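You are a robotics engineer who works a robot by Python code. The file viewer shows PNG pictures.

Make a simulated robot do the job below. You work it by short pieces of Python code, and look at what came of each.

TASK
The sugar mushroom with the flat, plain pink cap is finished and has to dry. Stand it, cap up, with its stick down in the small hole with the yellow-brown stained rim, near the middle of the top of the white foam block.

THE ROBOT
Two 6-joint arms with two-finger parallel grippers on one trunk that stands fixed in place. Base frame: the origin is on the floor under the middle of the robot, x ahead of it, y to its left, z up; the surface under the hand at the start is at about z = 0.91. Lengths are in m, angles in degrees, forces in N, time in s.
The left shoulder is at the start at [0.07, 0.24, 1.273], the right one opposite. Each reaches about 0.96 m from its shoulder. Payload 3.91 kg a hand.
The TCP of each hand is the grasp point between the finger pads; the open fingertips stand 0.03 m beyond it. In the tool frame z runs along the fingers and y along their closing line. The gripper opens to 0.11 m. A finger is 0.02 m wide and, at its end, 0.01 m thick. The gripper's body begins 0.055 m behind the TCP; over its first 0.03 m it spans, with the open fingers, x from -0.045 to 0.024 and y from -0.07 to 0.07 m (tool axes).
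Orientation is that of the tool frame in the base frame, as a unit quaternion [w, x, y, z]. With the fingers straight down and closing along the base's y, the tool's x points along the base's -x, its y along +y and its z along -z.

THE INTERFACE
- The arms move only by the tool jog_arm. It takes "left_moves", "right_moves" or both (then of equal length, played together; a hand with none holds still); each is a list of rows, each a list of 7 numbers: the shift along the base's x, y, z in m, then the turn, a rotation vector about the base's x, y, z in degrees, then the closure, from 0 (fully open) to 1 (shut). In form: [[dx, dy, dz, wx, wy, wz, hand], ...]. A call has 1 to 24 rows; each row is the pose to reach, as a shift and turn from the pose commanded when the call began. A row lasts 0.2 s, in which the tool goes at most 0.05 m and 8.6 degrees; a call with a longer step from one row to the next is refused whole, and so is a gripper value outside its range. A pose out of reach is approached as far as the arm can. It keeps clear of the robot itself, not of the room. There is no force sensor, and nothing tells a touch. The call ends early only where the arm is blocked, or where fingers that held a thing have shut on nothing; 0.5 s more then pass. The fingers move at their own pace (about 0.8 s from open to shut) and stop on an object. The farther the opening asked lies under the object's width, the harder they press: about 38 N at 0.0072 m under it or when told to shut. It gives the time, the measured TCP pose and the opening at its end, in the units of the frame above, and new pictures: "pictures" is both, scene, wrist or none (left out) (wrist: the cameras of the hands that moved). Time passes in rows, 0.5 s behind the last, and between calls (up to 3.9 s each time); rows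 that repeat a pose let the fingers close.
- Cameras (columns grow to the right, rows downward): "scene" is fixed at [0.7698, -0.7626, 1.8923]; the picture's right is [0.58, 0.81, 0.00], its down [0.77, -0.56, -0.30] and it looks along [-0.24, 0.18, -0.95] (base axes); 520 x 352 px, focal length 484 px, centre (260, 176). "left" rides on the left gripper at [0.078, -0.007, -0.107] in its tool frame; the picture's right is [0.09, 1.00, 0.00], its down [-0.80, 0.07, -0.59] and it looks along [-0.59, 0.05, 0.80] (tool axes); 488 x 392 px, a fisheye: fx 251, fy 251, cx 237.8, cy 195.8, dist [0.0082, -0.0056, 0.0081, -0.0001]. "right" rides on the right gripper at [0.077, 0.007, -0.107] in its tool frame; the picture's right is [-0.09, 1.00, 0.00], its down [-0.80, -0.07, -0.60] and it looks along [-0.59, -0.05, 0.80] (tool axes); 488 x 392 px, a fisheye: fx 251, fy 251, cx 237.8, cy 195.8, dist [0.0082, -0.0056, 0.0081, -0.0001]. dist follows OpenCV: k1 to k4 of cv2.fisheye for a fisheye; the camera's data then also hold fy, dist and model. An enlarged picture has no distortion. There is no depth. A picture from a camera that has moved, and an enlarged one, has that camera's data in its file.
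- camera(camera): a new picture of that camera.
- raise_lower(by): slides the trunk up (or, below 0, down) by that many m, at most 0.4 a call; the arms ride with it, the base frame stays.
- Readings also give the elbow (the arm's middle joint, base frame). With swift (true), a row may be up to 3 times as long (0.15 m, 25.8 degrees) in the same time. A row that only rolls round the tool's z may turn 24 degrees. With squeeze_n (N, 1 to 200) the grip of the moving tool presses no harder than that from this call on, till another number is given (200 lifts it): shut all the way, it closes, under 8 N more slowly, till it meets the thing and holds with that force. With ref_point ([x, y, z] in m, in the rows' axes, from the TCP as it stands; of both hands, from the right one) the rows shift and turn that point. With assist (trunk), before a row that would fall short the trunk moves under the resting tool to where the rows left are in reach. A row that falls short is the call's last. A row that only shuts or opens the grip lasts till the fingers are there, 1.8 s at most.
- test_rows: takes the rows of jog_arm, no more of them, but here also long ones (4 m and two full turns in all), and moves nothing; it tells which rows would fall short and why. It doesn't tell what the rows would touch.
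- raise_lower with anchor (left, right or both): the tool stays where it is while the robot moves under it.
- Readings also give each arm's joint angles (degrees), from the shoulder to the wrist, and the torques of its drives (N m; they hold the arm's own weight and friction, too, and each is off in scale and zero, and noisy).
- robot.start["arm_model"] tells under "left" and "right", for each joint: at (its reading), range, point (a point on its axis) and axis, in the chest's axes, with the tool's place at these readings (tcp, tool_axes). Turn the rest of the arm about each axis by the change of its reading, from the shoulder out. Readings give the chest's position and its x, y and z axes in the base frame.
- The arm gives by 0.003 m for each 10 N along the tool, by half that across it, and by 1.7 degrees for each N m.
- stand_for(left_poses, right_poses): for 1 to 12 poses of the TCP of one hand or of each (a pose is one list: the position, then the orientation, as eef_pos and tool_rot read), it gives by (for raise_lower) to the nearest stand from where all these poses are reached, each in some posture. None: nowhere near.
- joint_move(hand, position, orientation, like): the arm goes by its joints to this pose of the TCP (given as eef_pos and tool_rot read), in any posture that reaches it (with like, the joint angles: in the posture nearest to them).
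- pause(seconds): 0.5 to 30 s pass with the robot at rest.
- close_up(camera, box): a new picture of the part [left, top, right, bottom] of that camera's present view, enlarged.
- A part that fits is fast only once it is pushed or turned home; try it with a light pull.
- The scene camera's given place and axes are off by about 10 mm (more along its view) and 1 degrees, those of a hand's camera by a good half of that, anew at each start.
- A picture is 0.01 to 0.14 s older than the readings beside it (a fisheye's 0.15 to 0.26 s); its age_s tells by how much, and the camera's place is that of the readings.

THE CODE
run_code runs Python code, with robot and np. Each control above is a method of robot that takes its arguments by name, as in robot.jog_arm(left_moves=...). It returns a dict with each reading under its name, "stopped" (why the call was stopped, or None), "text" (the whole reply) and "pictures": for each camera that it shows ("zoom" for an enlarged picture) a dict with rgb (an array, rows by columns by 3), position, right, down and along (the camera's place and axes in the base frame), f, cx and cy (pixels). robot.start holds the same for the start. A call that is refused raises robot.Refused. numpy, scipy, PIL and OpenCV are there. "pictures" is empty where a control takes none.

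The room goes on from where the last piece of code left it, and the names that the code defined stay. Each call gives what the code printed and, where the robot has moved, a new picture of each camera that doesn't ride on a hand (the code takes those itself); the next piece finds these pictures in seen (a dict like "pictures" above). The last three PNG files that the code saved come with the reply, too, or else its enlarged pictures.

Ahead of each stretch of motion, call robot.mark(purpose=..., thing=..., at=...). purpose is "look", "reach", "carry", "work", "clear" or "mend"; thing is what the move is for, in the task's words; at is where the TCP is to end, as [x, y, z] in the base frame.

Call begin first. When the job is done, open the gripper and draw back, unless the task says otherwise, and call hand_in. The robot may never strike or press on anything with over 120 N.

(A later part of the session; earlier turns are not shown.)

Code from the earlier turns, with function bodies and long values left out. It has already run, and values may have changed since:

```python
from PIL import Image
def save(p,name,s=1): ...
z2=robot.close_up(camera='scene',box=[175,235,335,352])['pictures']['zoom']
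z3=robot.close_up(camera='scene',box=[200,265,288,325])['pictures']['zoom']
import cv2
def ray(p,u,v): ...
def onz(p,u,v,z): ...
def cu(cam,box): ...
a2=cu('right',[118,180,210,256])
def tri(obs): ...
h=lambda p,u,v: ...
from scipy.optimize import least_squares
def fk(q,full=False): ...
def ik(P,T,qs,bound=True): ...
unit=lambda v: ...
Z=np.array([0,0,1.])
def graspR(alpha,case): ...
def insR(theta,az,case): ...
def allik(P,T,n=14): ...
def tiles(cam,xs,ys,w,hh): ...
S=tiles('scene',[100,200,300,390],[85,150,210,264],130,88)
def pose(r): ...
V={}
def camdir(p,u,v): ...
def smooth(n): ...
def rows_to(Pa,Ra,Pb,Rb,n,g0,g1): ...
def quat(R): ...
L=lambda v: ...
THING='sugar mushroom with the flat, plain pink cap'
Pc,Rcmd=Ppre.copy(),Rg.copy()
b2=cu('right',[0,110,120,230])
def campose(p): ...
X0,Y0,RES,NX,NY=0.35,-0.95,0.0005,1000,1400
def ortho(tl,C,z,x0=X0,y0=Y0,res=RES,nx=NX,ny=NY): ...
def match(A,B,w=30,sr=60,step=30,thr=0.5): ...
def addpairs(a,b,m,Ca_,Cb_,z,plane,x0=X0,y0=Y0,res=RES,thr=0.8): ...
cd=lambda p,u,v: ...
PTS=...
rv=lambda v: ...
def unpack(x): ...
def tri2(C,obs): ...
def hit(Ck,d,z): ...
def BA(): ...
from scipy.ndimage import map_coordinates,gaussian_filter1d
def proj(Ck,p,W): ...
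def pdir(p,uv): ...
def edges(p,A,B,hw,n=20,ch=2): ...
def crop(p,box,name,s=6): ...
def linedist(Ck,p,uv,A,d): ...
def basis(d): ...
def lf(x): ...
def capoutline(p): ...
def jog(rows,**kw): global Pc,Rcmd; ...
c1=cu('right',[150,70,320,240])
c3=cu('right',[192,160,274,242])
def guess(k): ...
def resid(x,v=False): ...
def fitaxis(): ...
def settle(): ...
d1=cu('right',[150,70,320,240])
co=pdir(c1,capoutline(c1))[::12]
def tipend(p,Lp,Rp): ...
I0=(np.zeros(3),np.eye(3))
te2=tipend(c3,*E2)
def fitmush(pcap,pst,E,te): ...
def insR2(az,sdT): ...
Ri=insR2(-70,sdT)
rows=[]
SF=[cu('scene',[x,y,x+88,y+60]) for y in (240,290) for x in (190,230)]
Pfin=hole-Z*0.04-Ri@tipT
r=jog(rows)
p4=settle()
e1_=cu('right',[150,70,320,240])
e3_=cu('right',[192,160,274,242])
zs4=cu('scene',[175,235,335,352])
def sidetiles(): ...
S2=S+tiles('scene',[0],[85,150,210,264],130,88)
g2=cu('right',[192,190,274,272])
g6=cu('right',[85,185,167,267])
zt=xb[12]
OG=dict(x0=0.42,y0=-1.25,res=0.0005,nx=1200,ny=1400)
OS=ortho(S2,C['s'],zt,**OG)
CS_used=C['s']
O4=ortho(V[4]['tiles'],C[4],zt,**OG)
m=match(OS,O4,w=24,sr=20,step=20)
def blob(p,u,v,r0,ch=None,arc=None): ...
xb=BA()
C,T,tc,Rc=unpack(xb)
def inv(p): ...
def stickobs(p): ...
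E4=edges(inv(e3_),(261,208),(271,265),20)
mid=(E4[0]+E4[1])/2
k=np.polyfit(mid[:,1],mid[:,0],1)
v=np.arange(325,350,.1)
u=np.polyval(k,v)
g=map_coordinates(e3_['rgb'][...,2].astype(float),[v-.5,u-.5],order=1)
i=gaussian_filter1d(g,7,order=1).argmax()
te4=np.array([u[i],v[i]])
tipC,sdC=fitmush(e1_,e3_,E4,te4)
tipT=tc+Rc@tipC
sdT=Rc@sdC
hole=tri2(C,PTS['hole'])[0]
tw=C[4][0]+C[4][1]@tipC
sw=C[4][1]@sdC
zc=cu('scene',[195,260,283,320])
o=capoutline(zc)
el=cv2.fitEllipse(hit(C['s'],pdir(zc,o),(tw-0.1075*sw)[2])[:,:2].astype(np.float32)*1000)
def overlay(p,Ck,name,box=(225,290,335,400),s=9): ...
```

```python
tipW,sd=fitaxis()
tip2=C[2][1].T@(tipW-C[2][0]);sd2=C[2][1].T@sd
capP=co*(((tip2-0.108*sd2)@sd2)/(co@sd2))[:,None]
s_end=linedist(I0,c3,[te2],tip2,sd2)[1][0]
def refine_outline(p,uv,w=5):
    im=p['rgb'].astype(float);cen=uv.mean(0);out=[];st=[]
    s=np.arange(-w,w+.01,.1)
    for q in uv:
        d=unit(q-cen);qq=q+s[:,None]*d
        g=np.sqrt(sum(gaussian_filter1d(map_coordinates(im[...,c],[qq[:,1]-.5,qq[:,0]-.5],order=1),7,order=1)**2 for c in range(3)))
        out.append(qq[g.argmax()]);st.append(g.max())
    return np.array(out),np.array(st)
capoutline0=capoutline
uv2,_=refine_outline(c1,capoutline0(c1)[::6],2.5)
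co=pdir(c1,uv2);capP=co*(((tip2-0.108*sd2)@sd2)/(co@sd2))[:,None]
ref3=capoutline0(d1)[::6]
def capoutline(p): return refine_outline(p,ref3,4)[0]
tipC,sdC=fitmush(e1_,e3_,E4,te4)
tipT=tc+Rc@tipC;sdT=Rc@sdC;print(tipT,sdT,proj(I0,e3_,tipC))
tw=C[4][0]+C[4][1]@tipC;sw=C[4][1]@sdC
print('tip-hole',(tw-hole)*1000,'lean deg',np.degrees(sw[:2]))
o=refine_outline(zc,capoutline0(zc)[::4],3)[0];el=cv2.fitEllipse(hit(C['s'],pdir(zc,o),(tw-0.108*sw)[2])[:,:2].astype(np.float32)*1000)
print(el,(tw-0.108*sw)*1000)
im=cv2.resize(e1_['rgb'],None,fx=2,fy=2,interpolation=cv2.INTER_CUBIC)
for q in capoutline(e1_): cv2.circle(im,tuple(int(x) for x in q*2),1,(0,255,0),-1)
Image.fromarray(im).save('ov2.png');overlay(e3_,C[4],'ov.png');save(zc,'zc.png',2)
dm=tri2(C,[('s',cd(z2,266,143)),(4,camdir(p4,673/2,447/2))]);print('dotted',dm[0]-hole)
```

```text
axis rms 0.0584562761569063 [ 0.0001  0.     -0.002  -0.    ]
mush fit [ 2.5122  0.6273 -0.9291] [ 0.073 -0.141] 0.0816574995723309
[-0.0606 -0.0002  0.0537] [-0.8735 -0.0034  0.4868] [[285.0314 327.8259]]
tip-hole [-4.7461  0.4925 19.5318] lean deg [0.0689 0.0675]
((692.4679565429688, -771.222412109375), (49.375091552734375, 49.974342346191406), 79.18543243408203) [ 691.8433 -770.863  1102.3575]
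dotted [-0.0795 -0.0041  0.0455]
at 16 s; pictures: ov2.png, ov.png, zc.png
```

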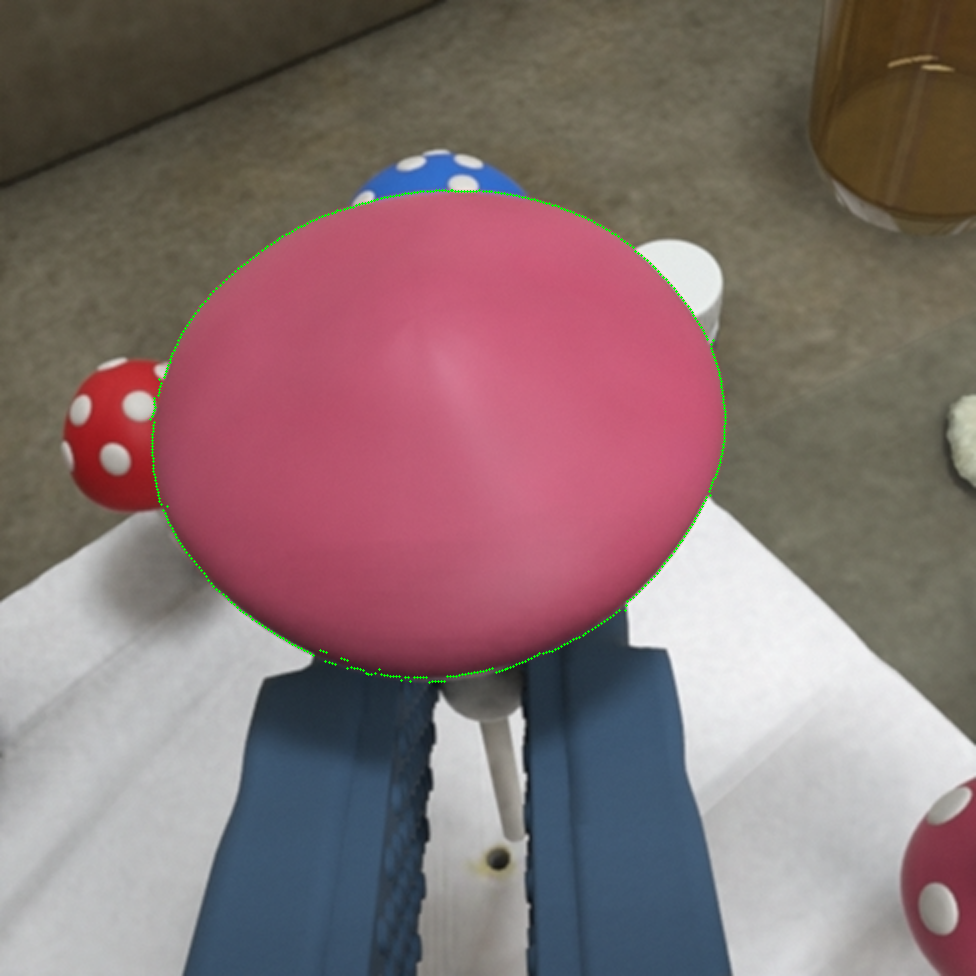

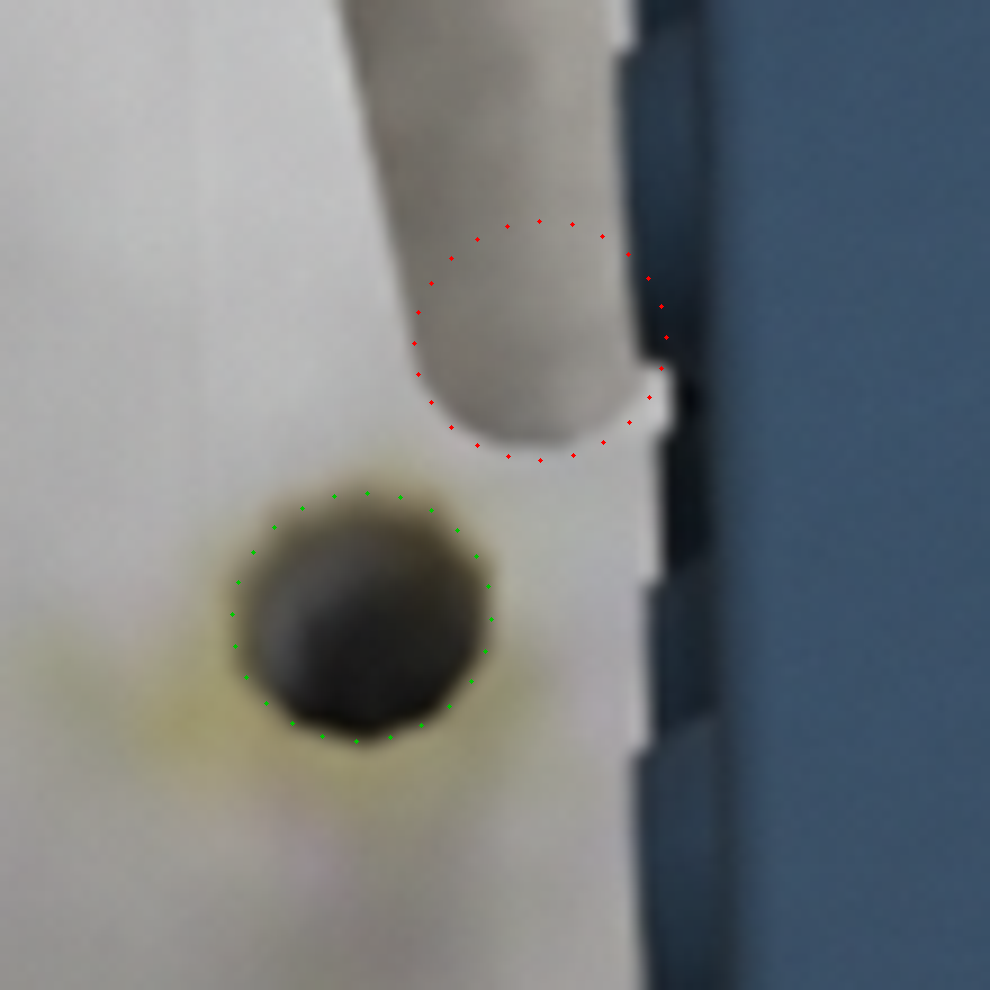

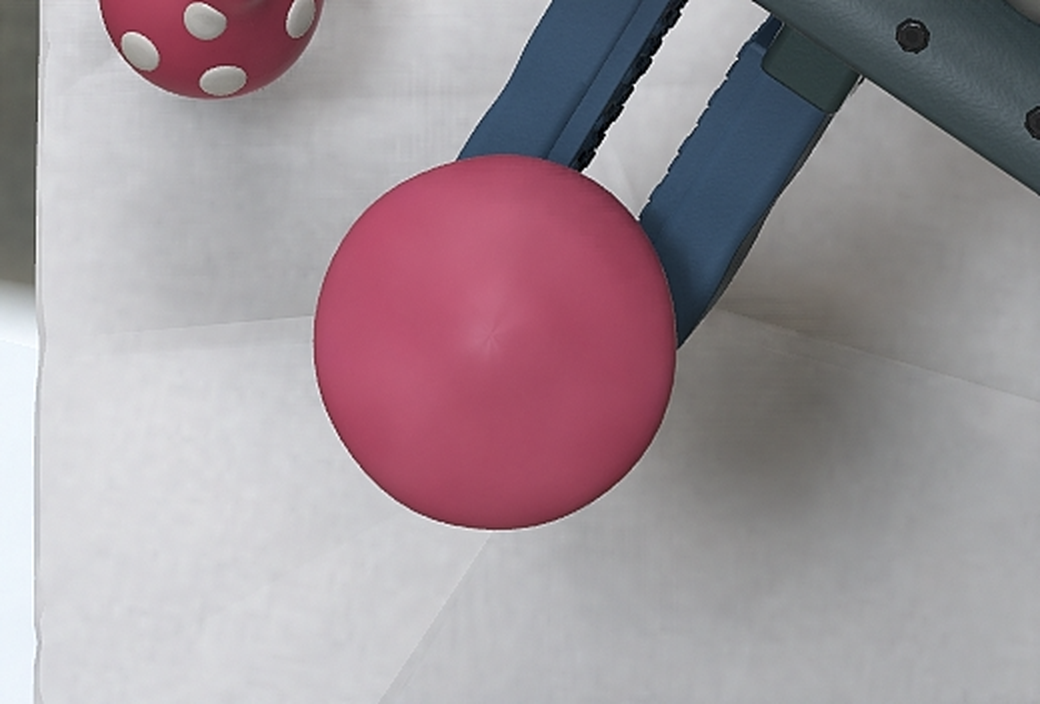

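```python
tipC=unit(pdir(e3_,[284.7,327.0])[0])*np.linalg.norm(tipC)
tw=C[4][0]+C[4][1]@tipC;print((tw-hole)*1000)
zt=xb[12];zf_=hole[2]
REFH={n:hit(C[4],[d for k,d in PTS[n] if k==4][0],zf_)[0] for n in ('hole','h2','h6')}
O4=ortho(V[4]['tiles'],C[4],zt,**OG)
dP=hole+Z*0.0025-tw
robot.mark(purpose='carry',thing=THING,at=L(Pfin.round(4)))
lat=[.25,.6,.87,1,1,1];ver=smooth(6)
rows=[L([dP[0]*a,dP[1]*a,dP[2]*b,0,0,0,1]) for a,b in zip(lat,ver)]
r=jog(rows)
Cnow=(C[4][0]+dP,C[4][1])
def locate(Cg,useh=('h2','h6')):
    global last
    pf=settle();tl=sidetiles();pa=cu('right',[192,160,274,242]);pb=cu('right',[192,190,274,272])
    d=(REFH['h6']-Cg[0])@Cg[1];th=np.arccos(unit(d)[2]);u6=np.array([237.8,195.8])+251*th*unit(d[:2])
    pc=cu('right',[u6[0]-41,u6[1]-50,u6[0]+41,u6[1]+32])
    last=dict(full=pf,tiles=tl,a=pa,b=pb,c=pc)
    for it in range(2):
        On=ortho(tl,Cg,zt,**OG);m=match(O4,On,w=24,sr=12,step=24,thr=.85)
        A=np.c_[OG['x0']+RES*m[:,0],OG['y0']+RES*m[:,1],np.full(len(m),zt)];B=A+np.c_[RES*m[:,2:4],np.zeros(len(m))]
        col=O4[0][m[:,0].astype(int),m[:,1].astype(int)]
        k=(A[:,0]-A[:,1]<1.84)&(col[:,0]>col[:,2]+8)&(col[:,0]<col[:,1]+25)
        A,B=A[k],B[k];dB=(B-Cg[0])@Cg[1]
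        hs=[]
        if it:
            for n,p in (('h2',pb),('h6',pc)):
                if n not in useh: continue
                uv=proj(Cg,p,REFH[n])[0];rr=0.00225*p['f']/((REFH[n]-Cg[0])@Cg[1][:,2])
                hs.append((REFH[n],pdir(p,blob(p,uv[0],uv[1],rr))[0]))
        def f(x):
            Cn=(Cg[0]+x[:3],rv(x[3:])@Cg[1])
            return np.concatenate([(hit(Cn,dB,zt)-A)[:,:2].ravel()*1000]+[(hit(Cn,d,zf_)[0]-X)[:2]*3000 for X,d in hs])
        s=least_squares(f,np.zeros(6),x_scale=1e-3,loss='cauchy',f_scale=.15);Cg=(Cg[0]+s.x[:3],rv(s.x[3:])@Cg[1])
        print('n',len(A),'med',np.median(abs(s.fun)).round(3),'holes',s.fun[2*len(A):]/3)
    print('tip-hole mm',(Cg[0]+Cg[1]@tipC-hole)*1000,'lean',np.degrees((Cg[1]@sdC)[:2]))
    overlay(pa,Cg,'ov.png',box=(225,270,335,380))
    return Cg
Cnow=locate(Cnow);save(last['b'],'g2.png',2)
```

```text
[-4.6706  0.3998 19.5738]
stopped None pos [ 0.6908 -0.7542  1.0552] err [-0.9794  0.2791 -1.3435] [ 0.0117  0.0079 -0.0158] gap 0.0108
[42.3, 37.4, 0.0, 63.7, -19.3, -71.3, -127.2] [23.25, 12.07, -0.04, 5.44, -0.84, 0.9, -0.01] [0.0054, -0.0027, 1.2709]
settled after 1
n 361 med 0.03 holes []
blob [234.2548 319.8044] [28.45 30.04]
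blob [272.4099 269.4566] [20.05 25.42]
n 389 med 0.023 holes [-0.0052  0.0189  0.0106 -0.0057]
tip-hole mm [-0.1637  0.4225  3.732 ] lean [-0.0875 -0.1438]
at 18 s; pictures: scene, ov.png, g2.png
```

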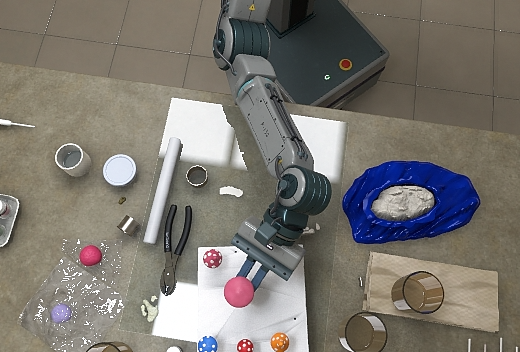

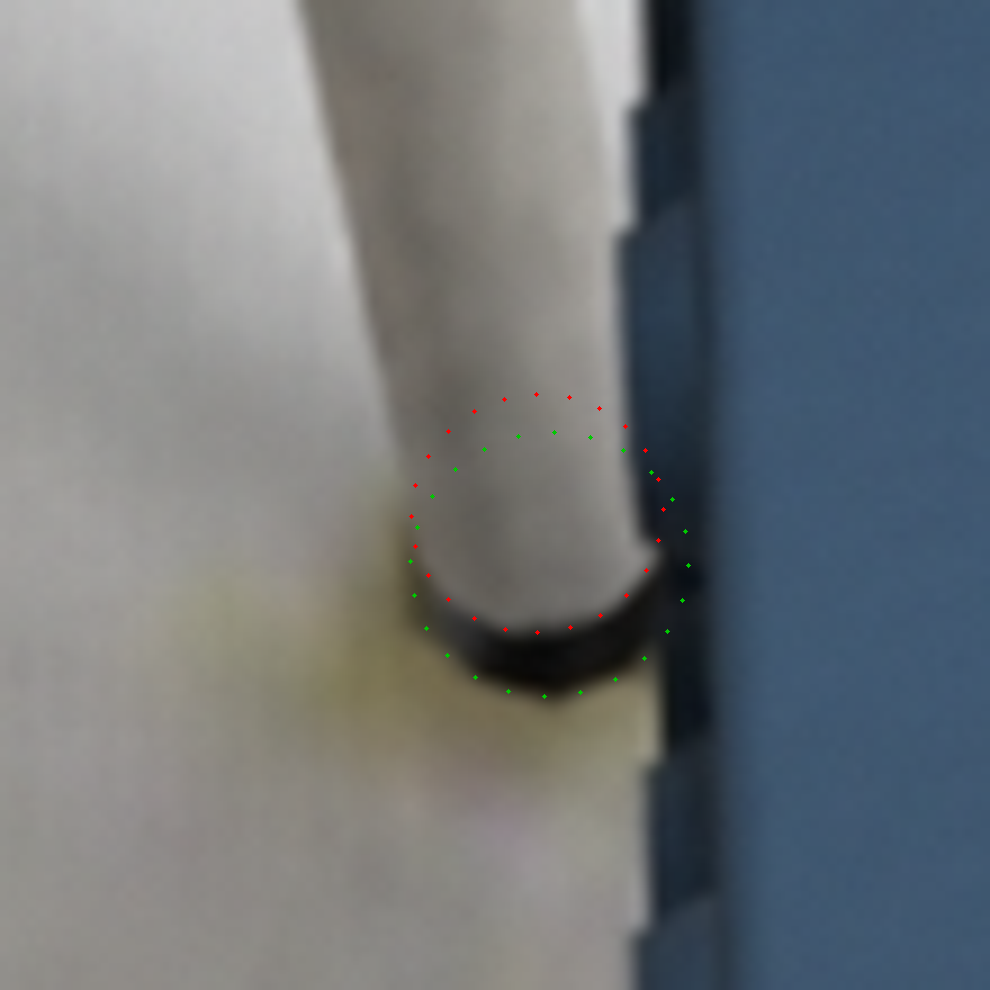

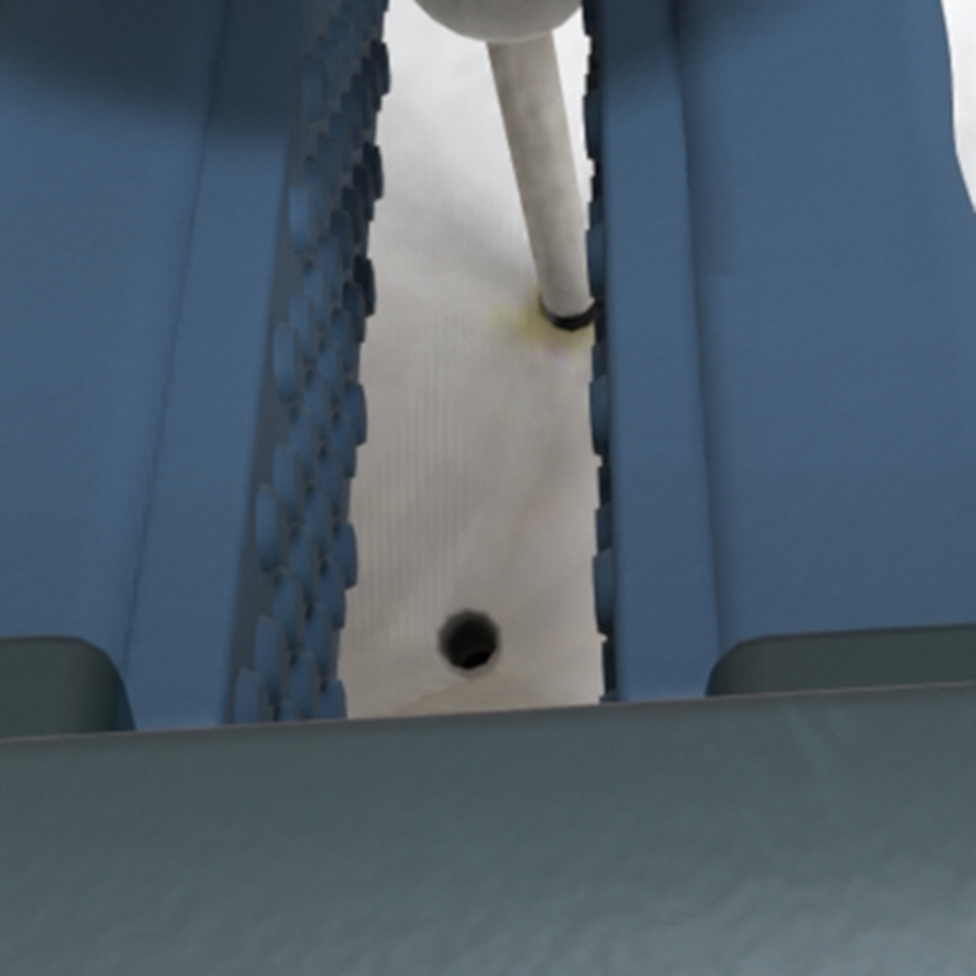

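```python
tw=Cnow[0]+Cnow[1]@tipC
dP=hole-Z*0.0023-tw
lat=[.6,1,1,1,1,1];ver=[.12,.32,.52,.7,.87,1]
rows=[L([dP[0]*a,dP[1]*a,dP[2]*b,0,0,0,1]) for a,b in zip(lat,ver)]
r=jog(rows)
Cnow=locate((Cnow[0]+dP,Cnow[1]));save(last['b'],'g2.png',2)
def capshift():
    p=cu('right',[150,70,320,240]);o=refine_outline(p,ref3,6)[0];o0=capoutline(e1_)
    cen=o0.mean(0);d=(o0-cen)/np.linalg.norm(o0-cen,axis=1)[:,None];e=((o-o0)*d).sum(1)
    s=least_squares(lambda x:d@x[:2]+x[2]-e,np.zeros(3),loss='cauchy',f_scale=.3);print('cap shift px (u,v,radius)',s.x,'mm/px',round(115/p['f'],3));return p
_=capshift()
```

```text
stopped None pos [ 0.691  -0.7554  1.05  ] err [-0.9431 -0.4984 -0.5115] [ 0.0347  0.1119 -0.1776] gap 0.0108
[42.1, 37.2, 0.0, 62.9, -19.7, -70.5, -126.7] [22.96, 11.82, -0.05, 5.26, -0.67, 0.89, 0.04] [0.0052, -0.0027, 1.2709]
settled after 1
n 361 med 0.026 holes []
blob [231.1826 310.1256] [29.46 30.32]
blob [268.0389 273.9467] [23.27 25.09]
n 358 med 0.021 holes [ 0.6665 -1.1108  0.491  -0.8554]
tip-hole mm [ 0.9081 -1.0077 -3.9832] lean [-0.1829 -0.1471]
cap shift px (u,v,radius) [-0.0721 -0.0316  0.0125] mm/px 0.182
at 20 s; pictures: scene, ov.png, g2.png
```

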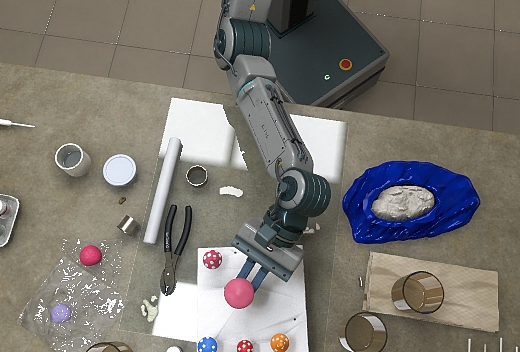

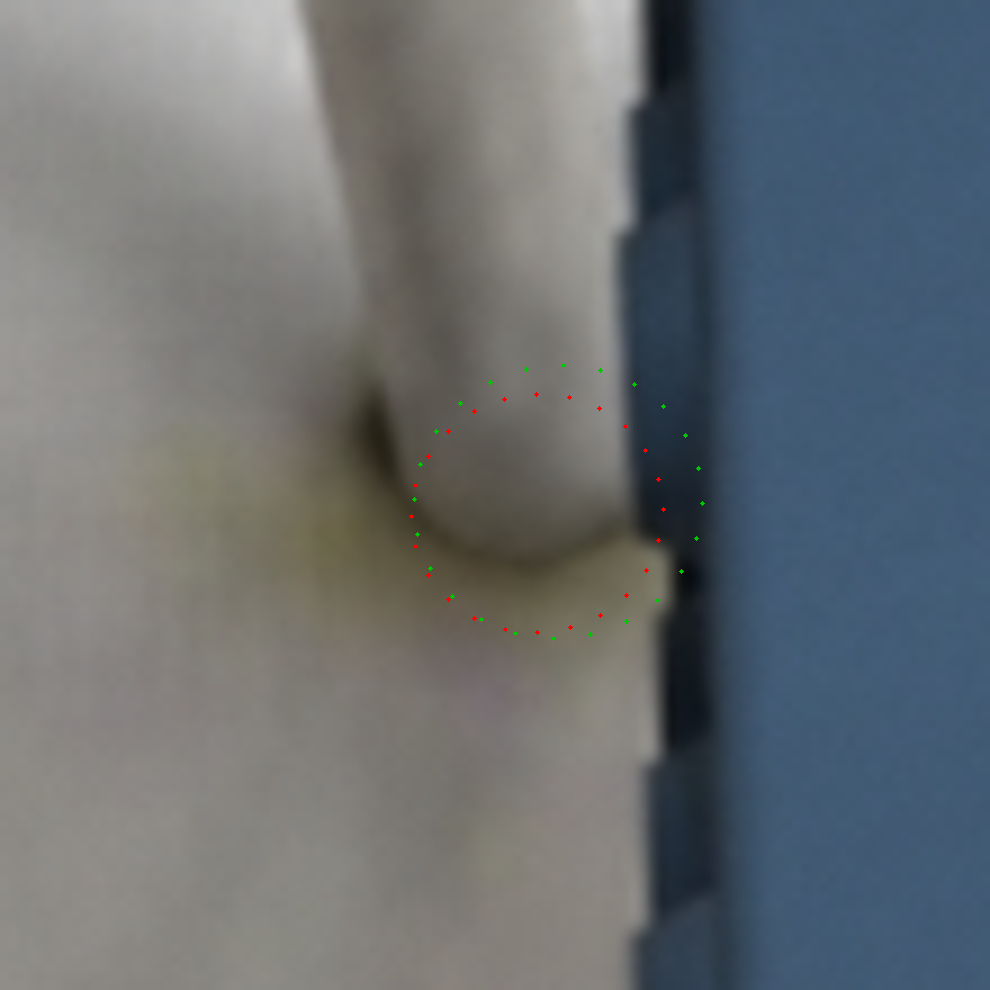

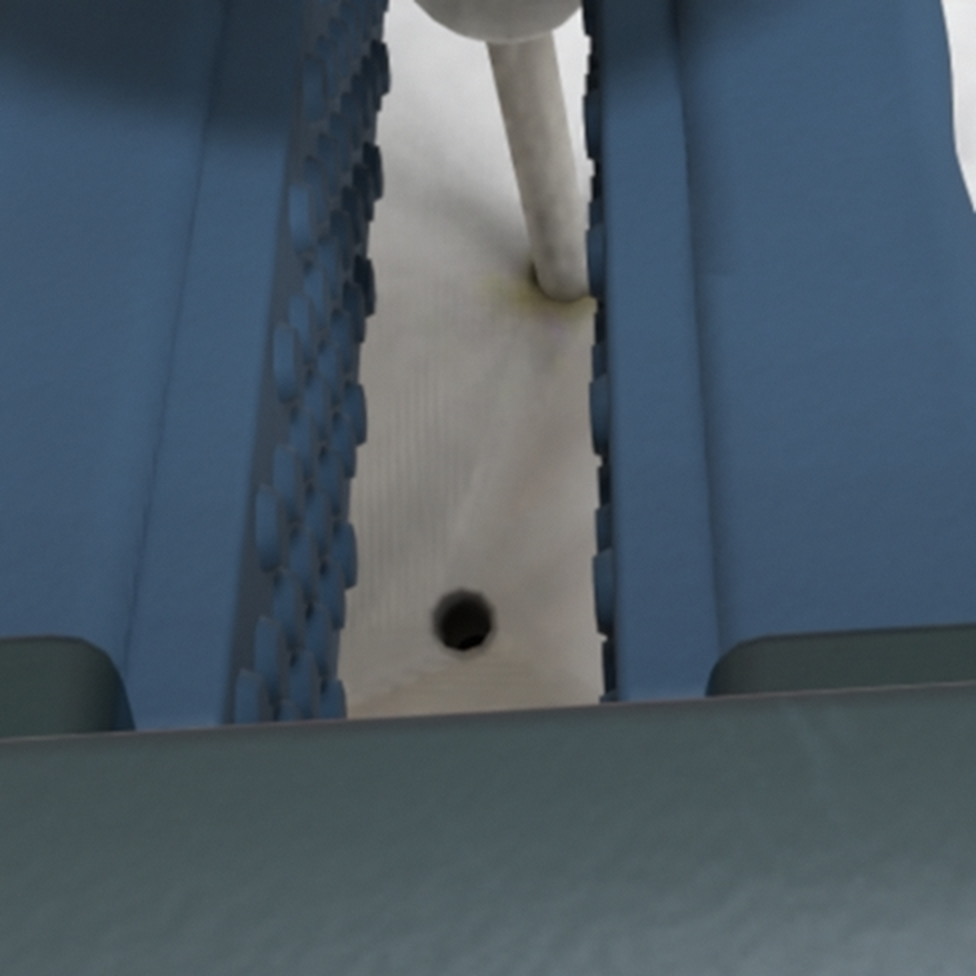

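```python
def foamshift():
    p=cu('scene',[175,235,335,352])
    for uv in ((380.6,252.1),):
        a=blob(z2,*uv,3.6);g=p['rgb'][...,0].astype(np.float32);sub=cv2.GaussianBlur(g,(0,0),2)[int(uv[1])-15:int(uv[1])+15,int(uv[0])-15:int(uv[0])+15]
        j,i=np.unravel_index(sub.argmin(),sub.shape);b=blob(p,int(uv[0])-15+i+.5,int(uv[1])-15+j+.5,3.6)
        print('foam shift mm',(hit(C['s'],pdir(p,b),zf_)-hit(C['s'],pdir(z2,a),zf_))*1000)
    return p
_=foamshift()
dP=np.array([-0.0003,0.0003,-0.034])
robot.mark(purpose='carry',thing=THING,at=L((Pc+dP).round(4)))
rows=[L(np.r_[dP*s,0,0,0,1]) for s in smooth(12)]
r=jog(rows)
Cnow=locate((Cnow[0]+dP,Cnow[1]),useh=());save(last['b'],'g2.png',2)
_=capshift();save(foamshift(),'zs.png',2);save(last['full'],'r.png',2)
```

```text
blob [380.5891 252.0845] [6.87 6.98]
blob [379.8318 253.9877] [6.55 7.14]
foam shift mm [[ 0.6048 -1.0397  0.    ]]
stopped None pos [ 0.6919 -0.7529  1.0163] err [ 0.2569  1.7016 -0.2115] [-0.0217 -0.0396 -0.0725] gap 0.0108
[40.2, 36.4, 0.0, 61.2, -20.8, -67.7, -124.0] [22.17, 11.97, 0.14, 5.27, -0.79, 0.8, 0.04] [0.0054, -0.0027, 1.2709]
settled after 1
n 268 med 0.029 holes []
n 273 med 0.023 holes []
tip-hole mm [  0.4987   0.0567 -36.3153] lean [-0.0936 -0.1122]
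cap shift px (u,v,radius) [-0.1191  0.2185 -0.1804] mm/px 0.182
blob [380.5891 252.0845] [6.87 6.98]
blob [380.9842 252.9719] [6.58 6.94]
foam shift mm [[ 0.5493 -0.1204  0.    ]]
at 23 s; pictures: scene, g2.png, zs.png, r.png
```

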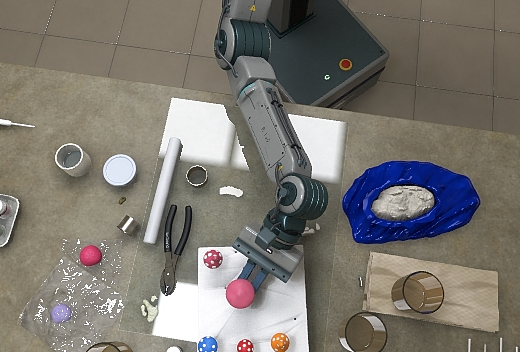

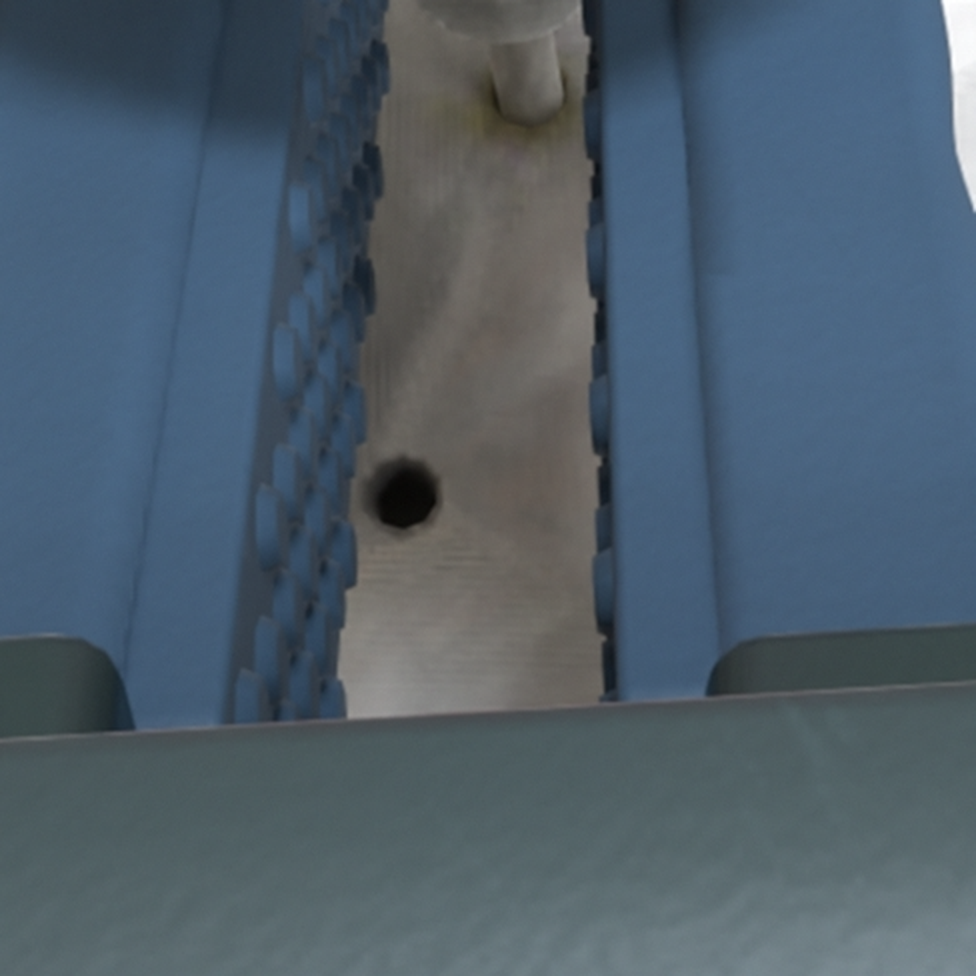

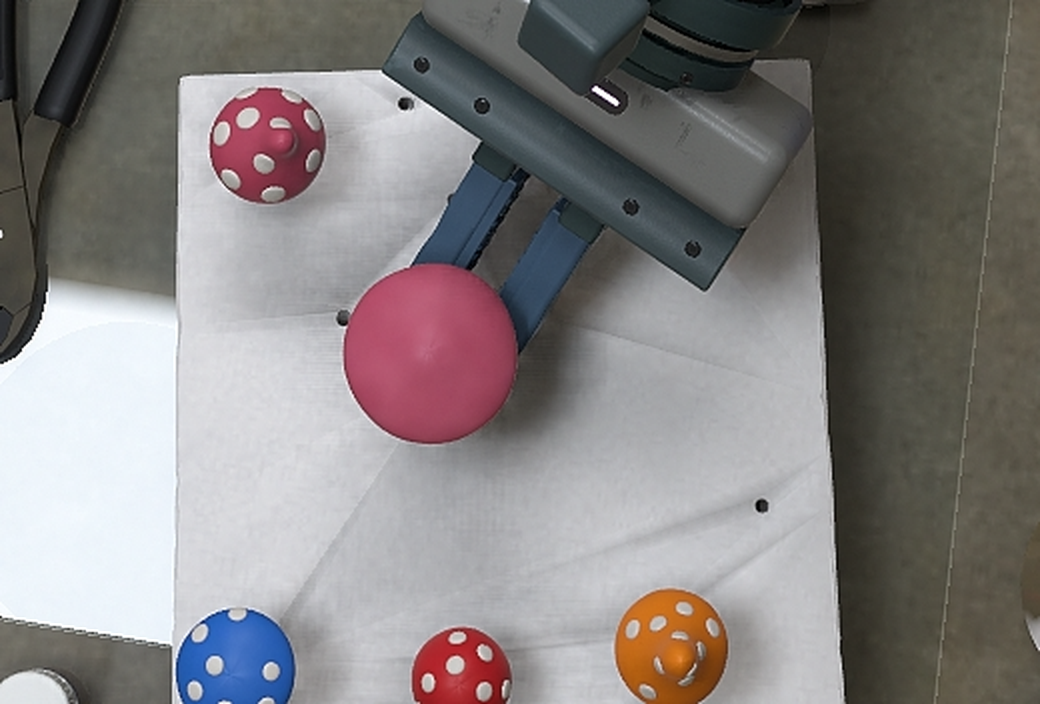

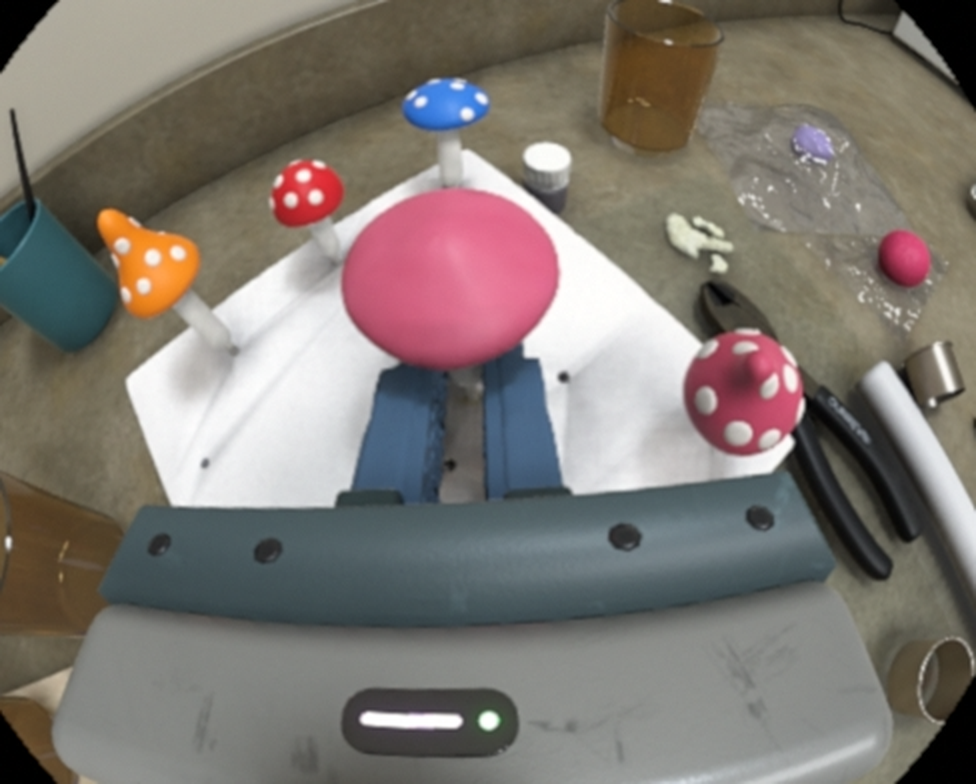

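```python
dP=np.array([0,0,-0.0055])
robot.mark(purpose='work',thing=THING,at=L((Pc+dP).round(4)))
r=jog([L(np.r_[dP*s,0,0,0,1]) for s in (.25,.5,.72,.88,1)])
Cnow=locate((Cnow[0]+dP,Cnow[1]),useh=());save(last['a'],'g2.png',2)
_=capshift();_=foamshift()
```

```text
stopped None pos [ 0.6914 -0.7538  1.0149] err [-0.2431  0.8016  3.8885] [-0.2493 -0.1924 -0.1095] gap 0.0108
[40.1, 36.2, 0.0, 60.6, -21.2, -67.2, -123.6] [19.39, 9.63, 0.07, 2.89, 0.06, 0.45, 0.06] [0.0042, 0.0004, 1.2723]
settled after 1
n 153 med 0.033 holes []
n 266 med 0.022 holes []
tip-hole mm [  0.5541   0.4501 -38.5967] lean [-0.0234 -0.2741]
cap shift px (u,v,radius) [-0.1196  0.1807 -0.1976] mm/px 0.182
blob [380.5891 252.0845] [6.87 6.98]
blob [381.4839 252.728 ] [6.85 7.1 ]
foam shift mm [[0.6157 0.209  0.    ]]
at 24 s; pictures: scene, ov.png, g2.png
```

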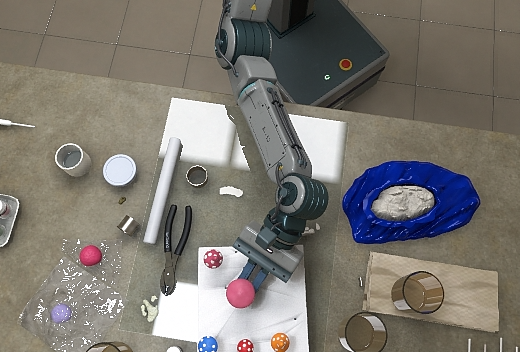

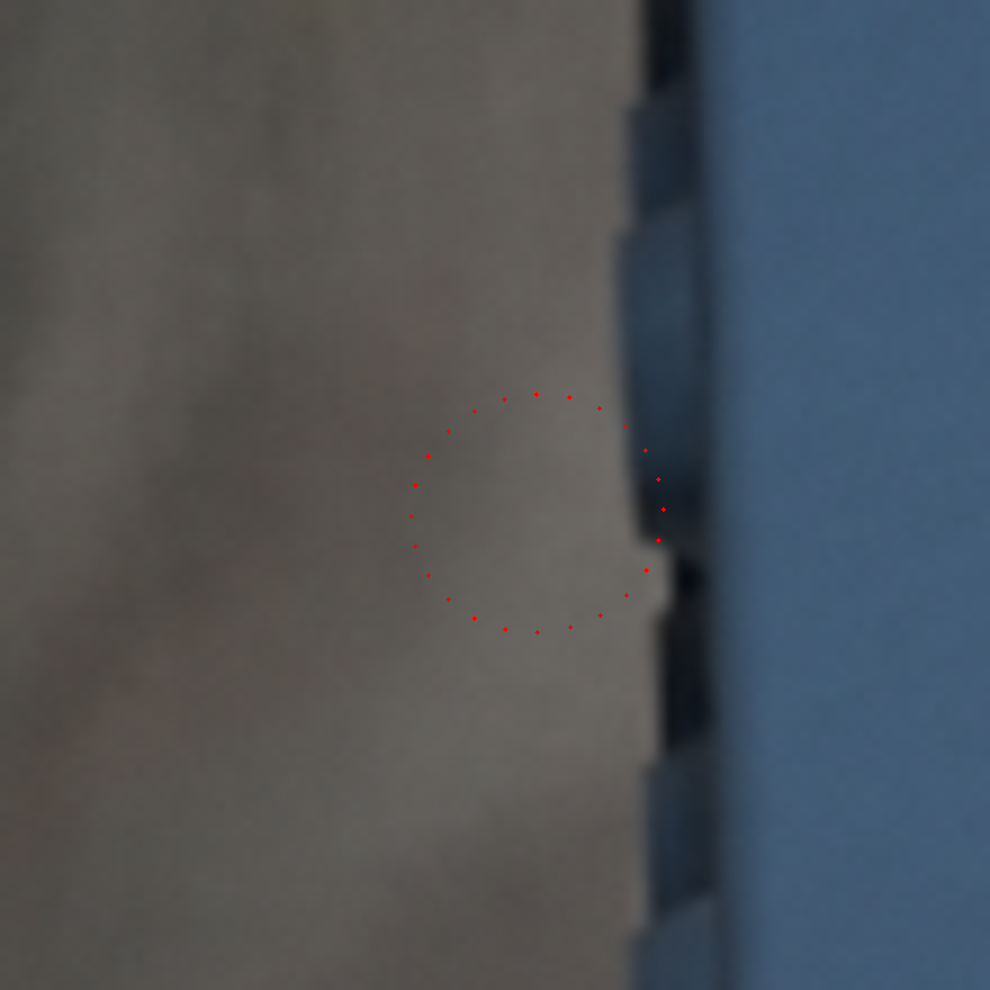

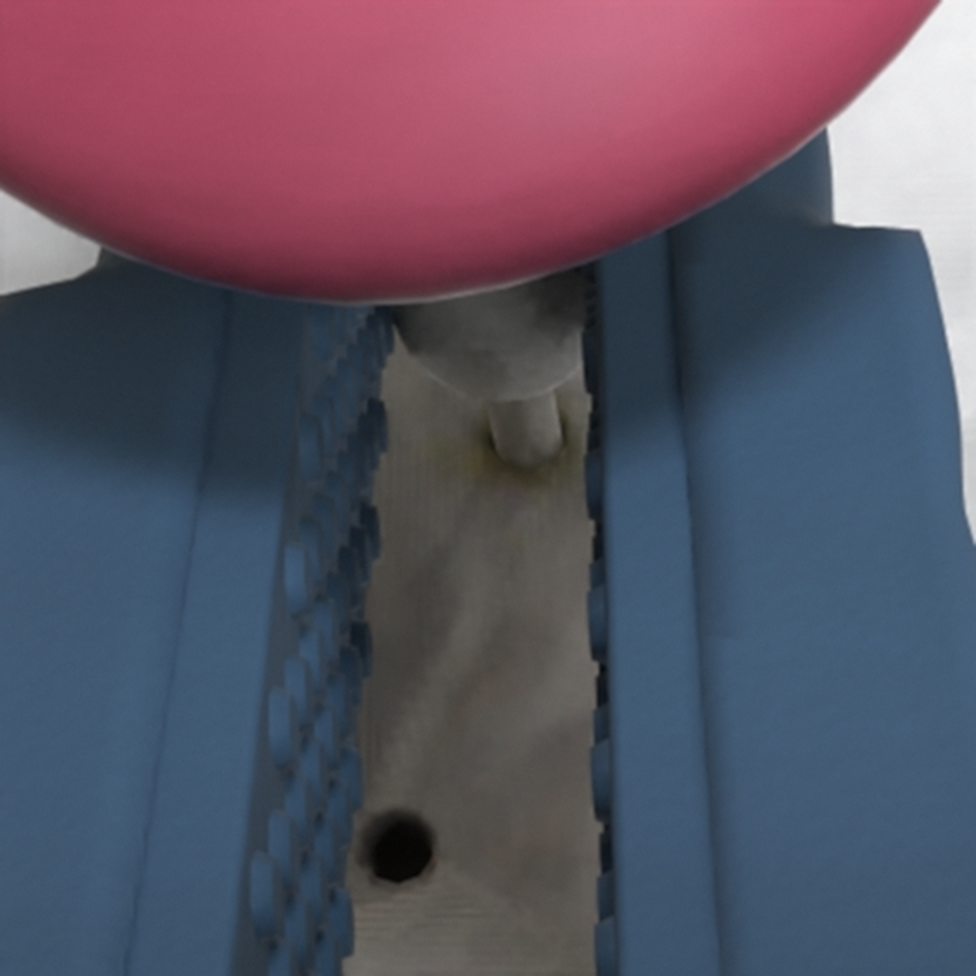

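```python
acc=[]
for p in [z3]+SF:
    uv=proj(C['s'],p,hole)[0]
    if not(15<uv[0]<505 and 15<uv[1]<337): continue
    o=ortho([p],C['s'],hole[2],x0=hole[0]-0.004,y0=hole[1]-0.004,res=0.00002,nx=400,ny=400)[0];acc.append(o)
o=np.mean(acc,0);pf=o[:,185:215].mean((1,2));print(len(acc),pf[90:320:10].round())
i=170+gaussian_filter1d(pf,4,order=1)[170:270].argmin();edge=(i-200)*0.02
tan=(C['s'][0][0]-hole[0])/(C['s'][0][2]-hole[2])
print('edge mm',edge,'depth mm',[(edge+rr*.96)/tan/.96 for rr in (2.0,2.1,2.2)])
Image.fromarray(np.clip(o*3,0,255).astype(np.uint8)).save('hb.png')
print('slab lower corner',tri2(C,[(0,cd(a2,936,437)),(1,cd(b2,779,584))]),'top',tri2(C,[(0,cd(a2,917,552)),(1,cd(b2,718,712))])[0])
```

```text
5 [118.  76.  47.  45.  48.  49.  48.  47.  48.  46.  44.  44.  45.  45.  29.   6.   0.   1.   1.   1.   7.  50. 127.]
edge mm 0.64 depth mm [np.float64(40.4666593374551), np.float64(41.98415906260966), np.float64(43.501658787764235)]
slab lower corner (array([ 0.6897, -0.6228,  0.9363]), array([ 0., -0.,  0., -0.,  0., -0.])) top [ 0.6887 -0.6229  0.9741]
at 24 s; pictures: hb.png
```

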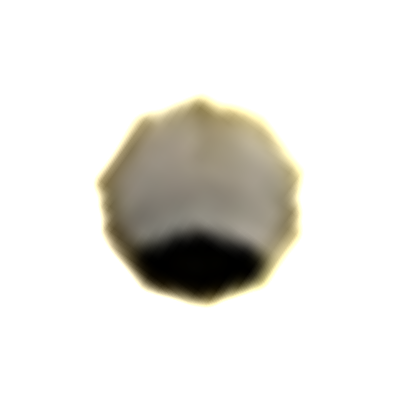

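```python
robot.mark(purpose='clear',thing=THING,at=L((Pc+Z*0.0025).round(4)))
r=jog([[0,0,0.0015,0,0,0,0.85],[0,0,0.0025,0,0,0,0.75],[0,0,0.0025,0,0,0,0.65]])
p=settle();save(p,'r.png',2);pc_=capshift();save(pc_,'d1.png',2)
```

```text
stopped None pos [ 0.6927 -0.7552  1.0137] err [ 1.0569 -0.5984  0.1885] [-0.2506  0.0493 -0.3522] gap 0.0387
[40.3, 36.2, 0.0, 60.6, -21.3, -67.3, -123.7] [22.86, 12.24, 0.0, 5.36, -0.83, 0.82, 0.04] [0.0042, -0.0021, 1.272]
settled after 1
cap shift px (u,v,radius) [ 3.5976 -2.5781  0.2817] mm/px 0.182
at 25 s; pictures: scene, r.png, d1.png
```

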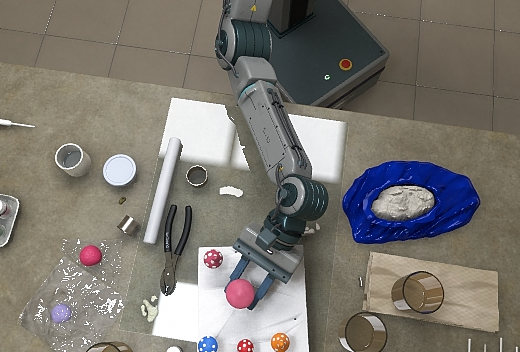

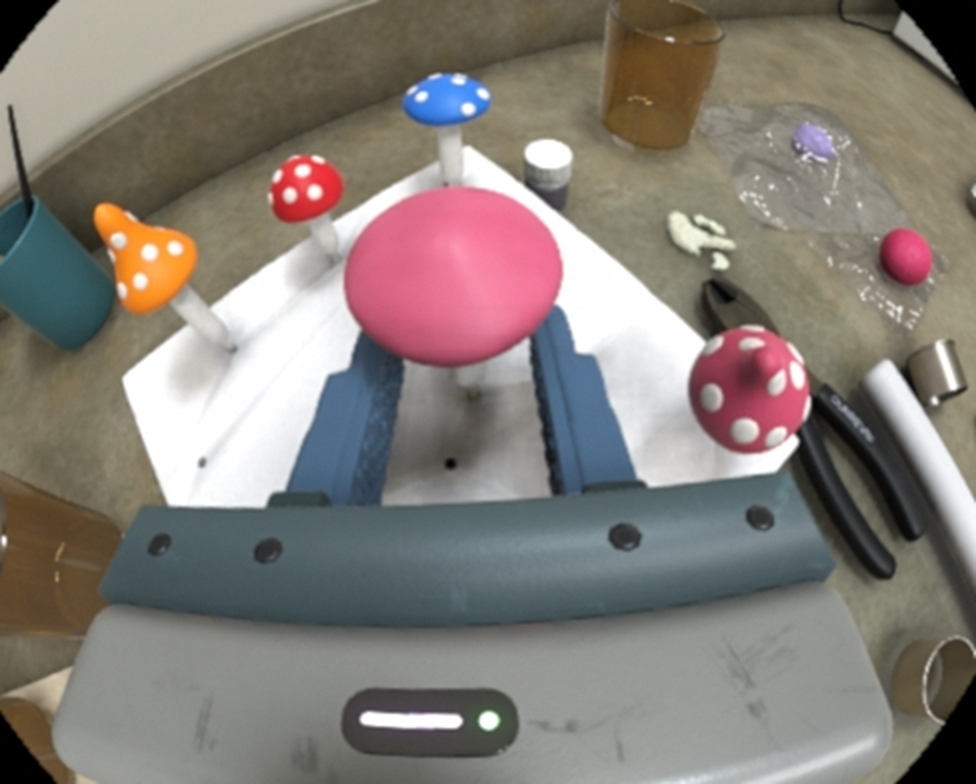

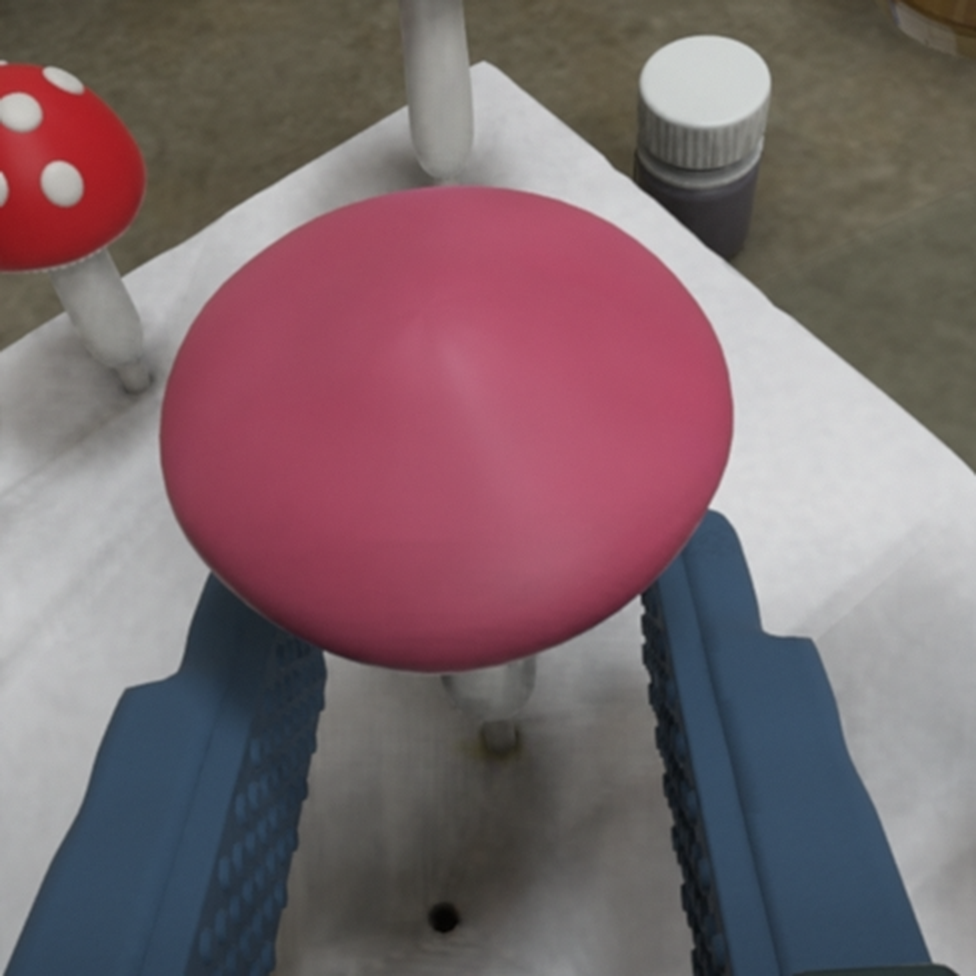

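```python
back=-unit([Rcmd[0,2],Rcmd[1,2],0])
c1_=back*0.09+Z*0.025;c2_=back*0.14+Z*0.11
rows=[]
for s in smooth(11):
    d=2*(1-s)*s*c1_+s*s*c2_
    rows.append(L(np.r_[d,0,0,0,0.65*np.clip(1-s/0.8,0,1)]))
t=robot.test_rows(right_moves=rows)['text'];print(t)
if t.startswith('every row'):
    robot.mark(purpose='clear',thing=THING,at=L((Pc+c2_).round(4)))
    r=jog(rows)
    p=settle();save(p,'r.png',2)
    save(cu('right',[150,20,300,170]),'d1.png',2);save(foamshift(),'zs.png',2)
```

```text
every row is in reach
stopped None pos [ 0.6445 -0.6231  1.1234] err [ 0.4614 -0.1563 -0.1115] [-0.0357  0.0413  0.0652] gap 0.1097
[36.6, 32.9, 0.0, 92.2, -22.4, -94.8, -132.0] [21.38, 9.93, 0.18, 4.26, -0.81, 0.78, -0.03] [0.0039, -0.0016, 1.272]
settled after 1
blob [380.5891 252.0845] [6.87 6.98]
blob [381.4783 252.7272] [6.78 7.09]
foam shift mm [[0.6134 0.2066 0.    ]]
at 28 s; pictures: scene, r.png, d1.png, zs.png
```

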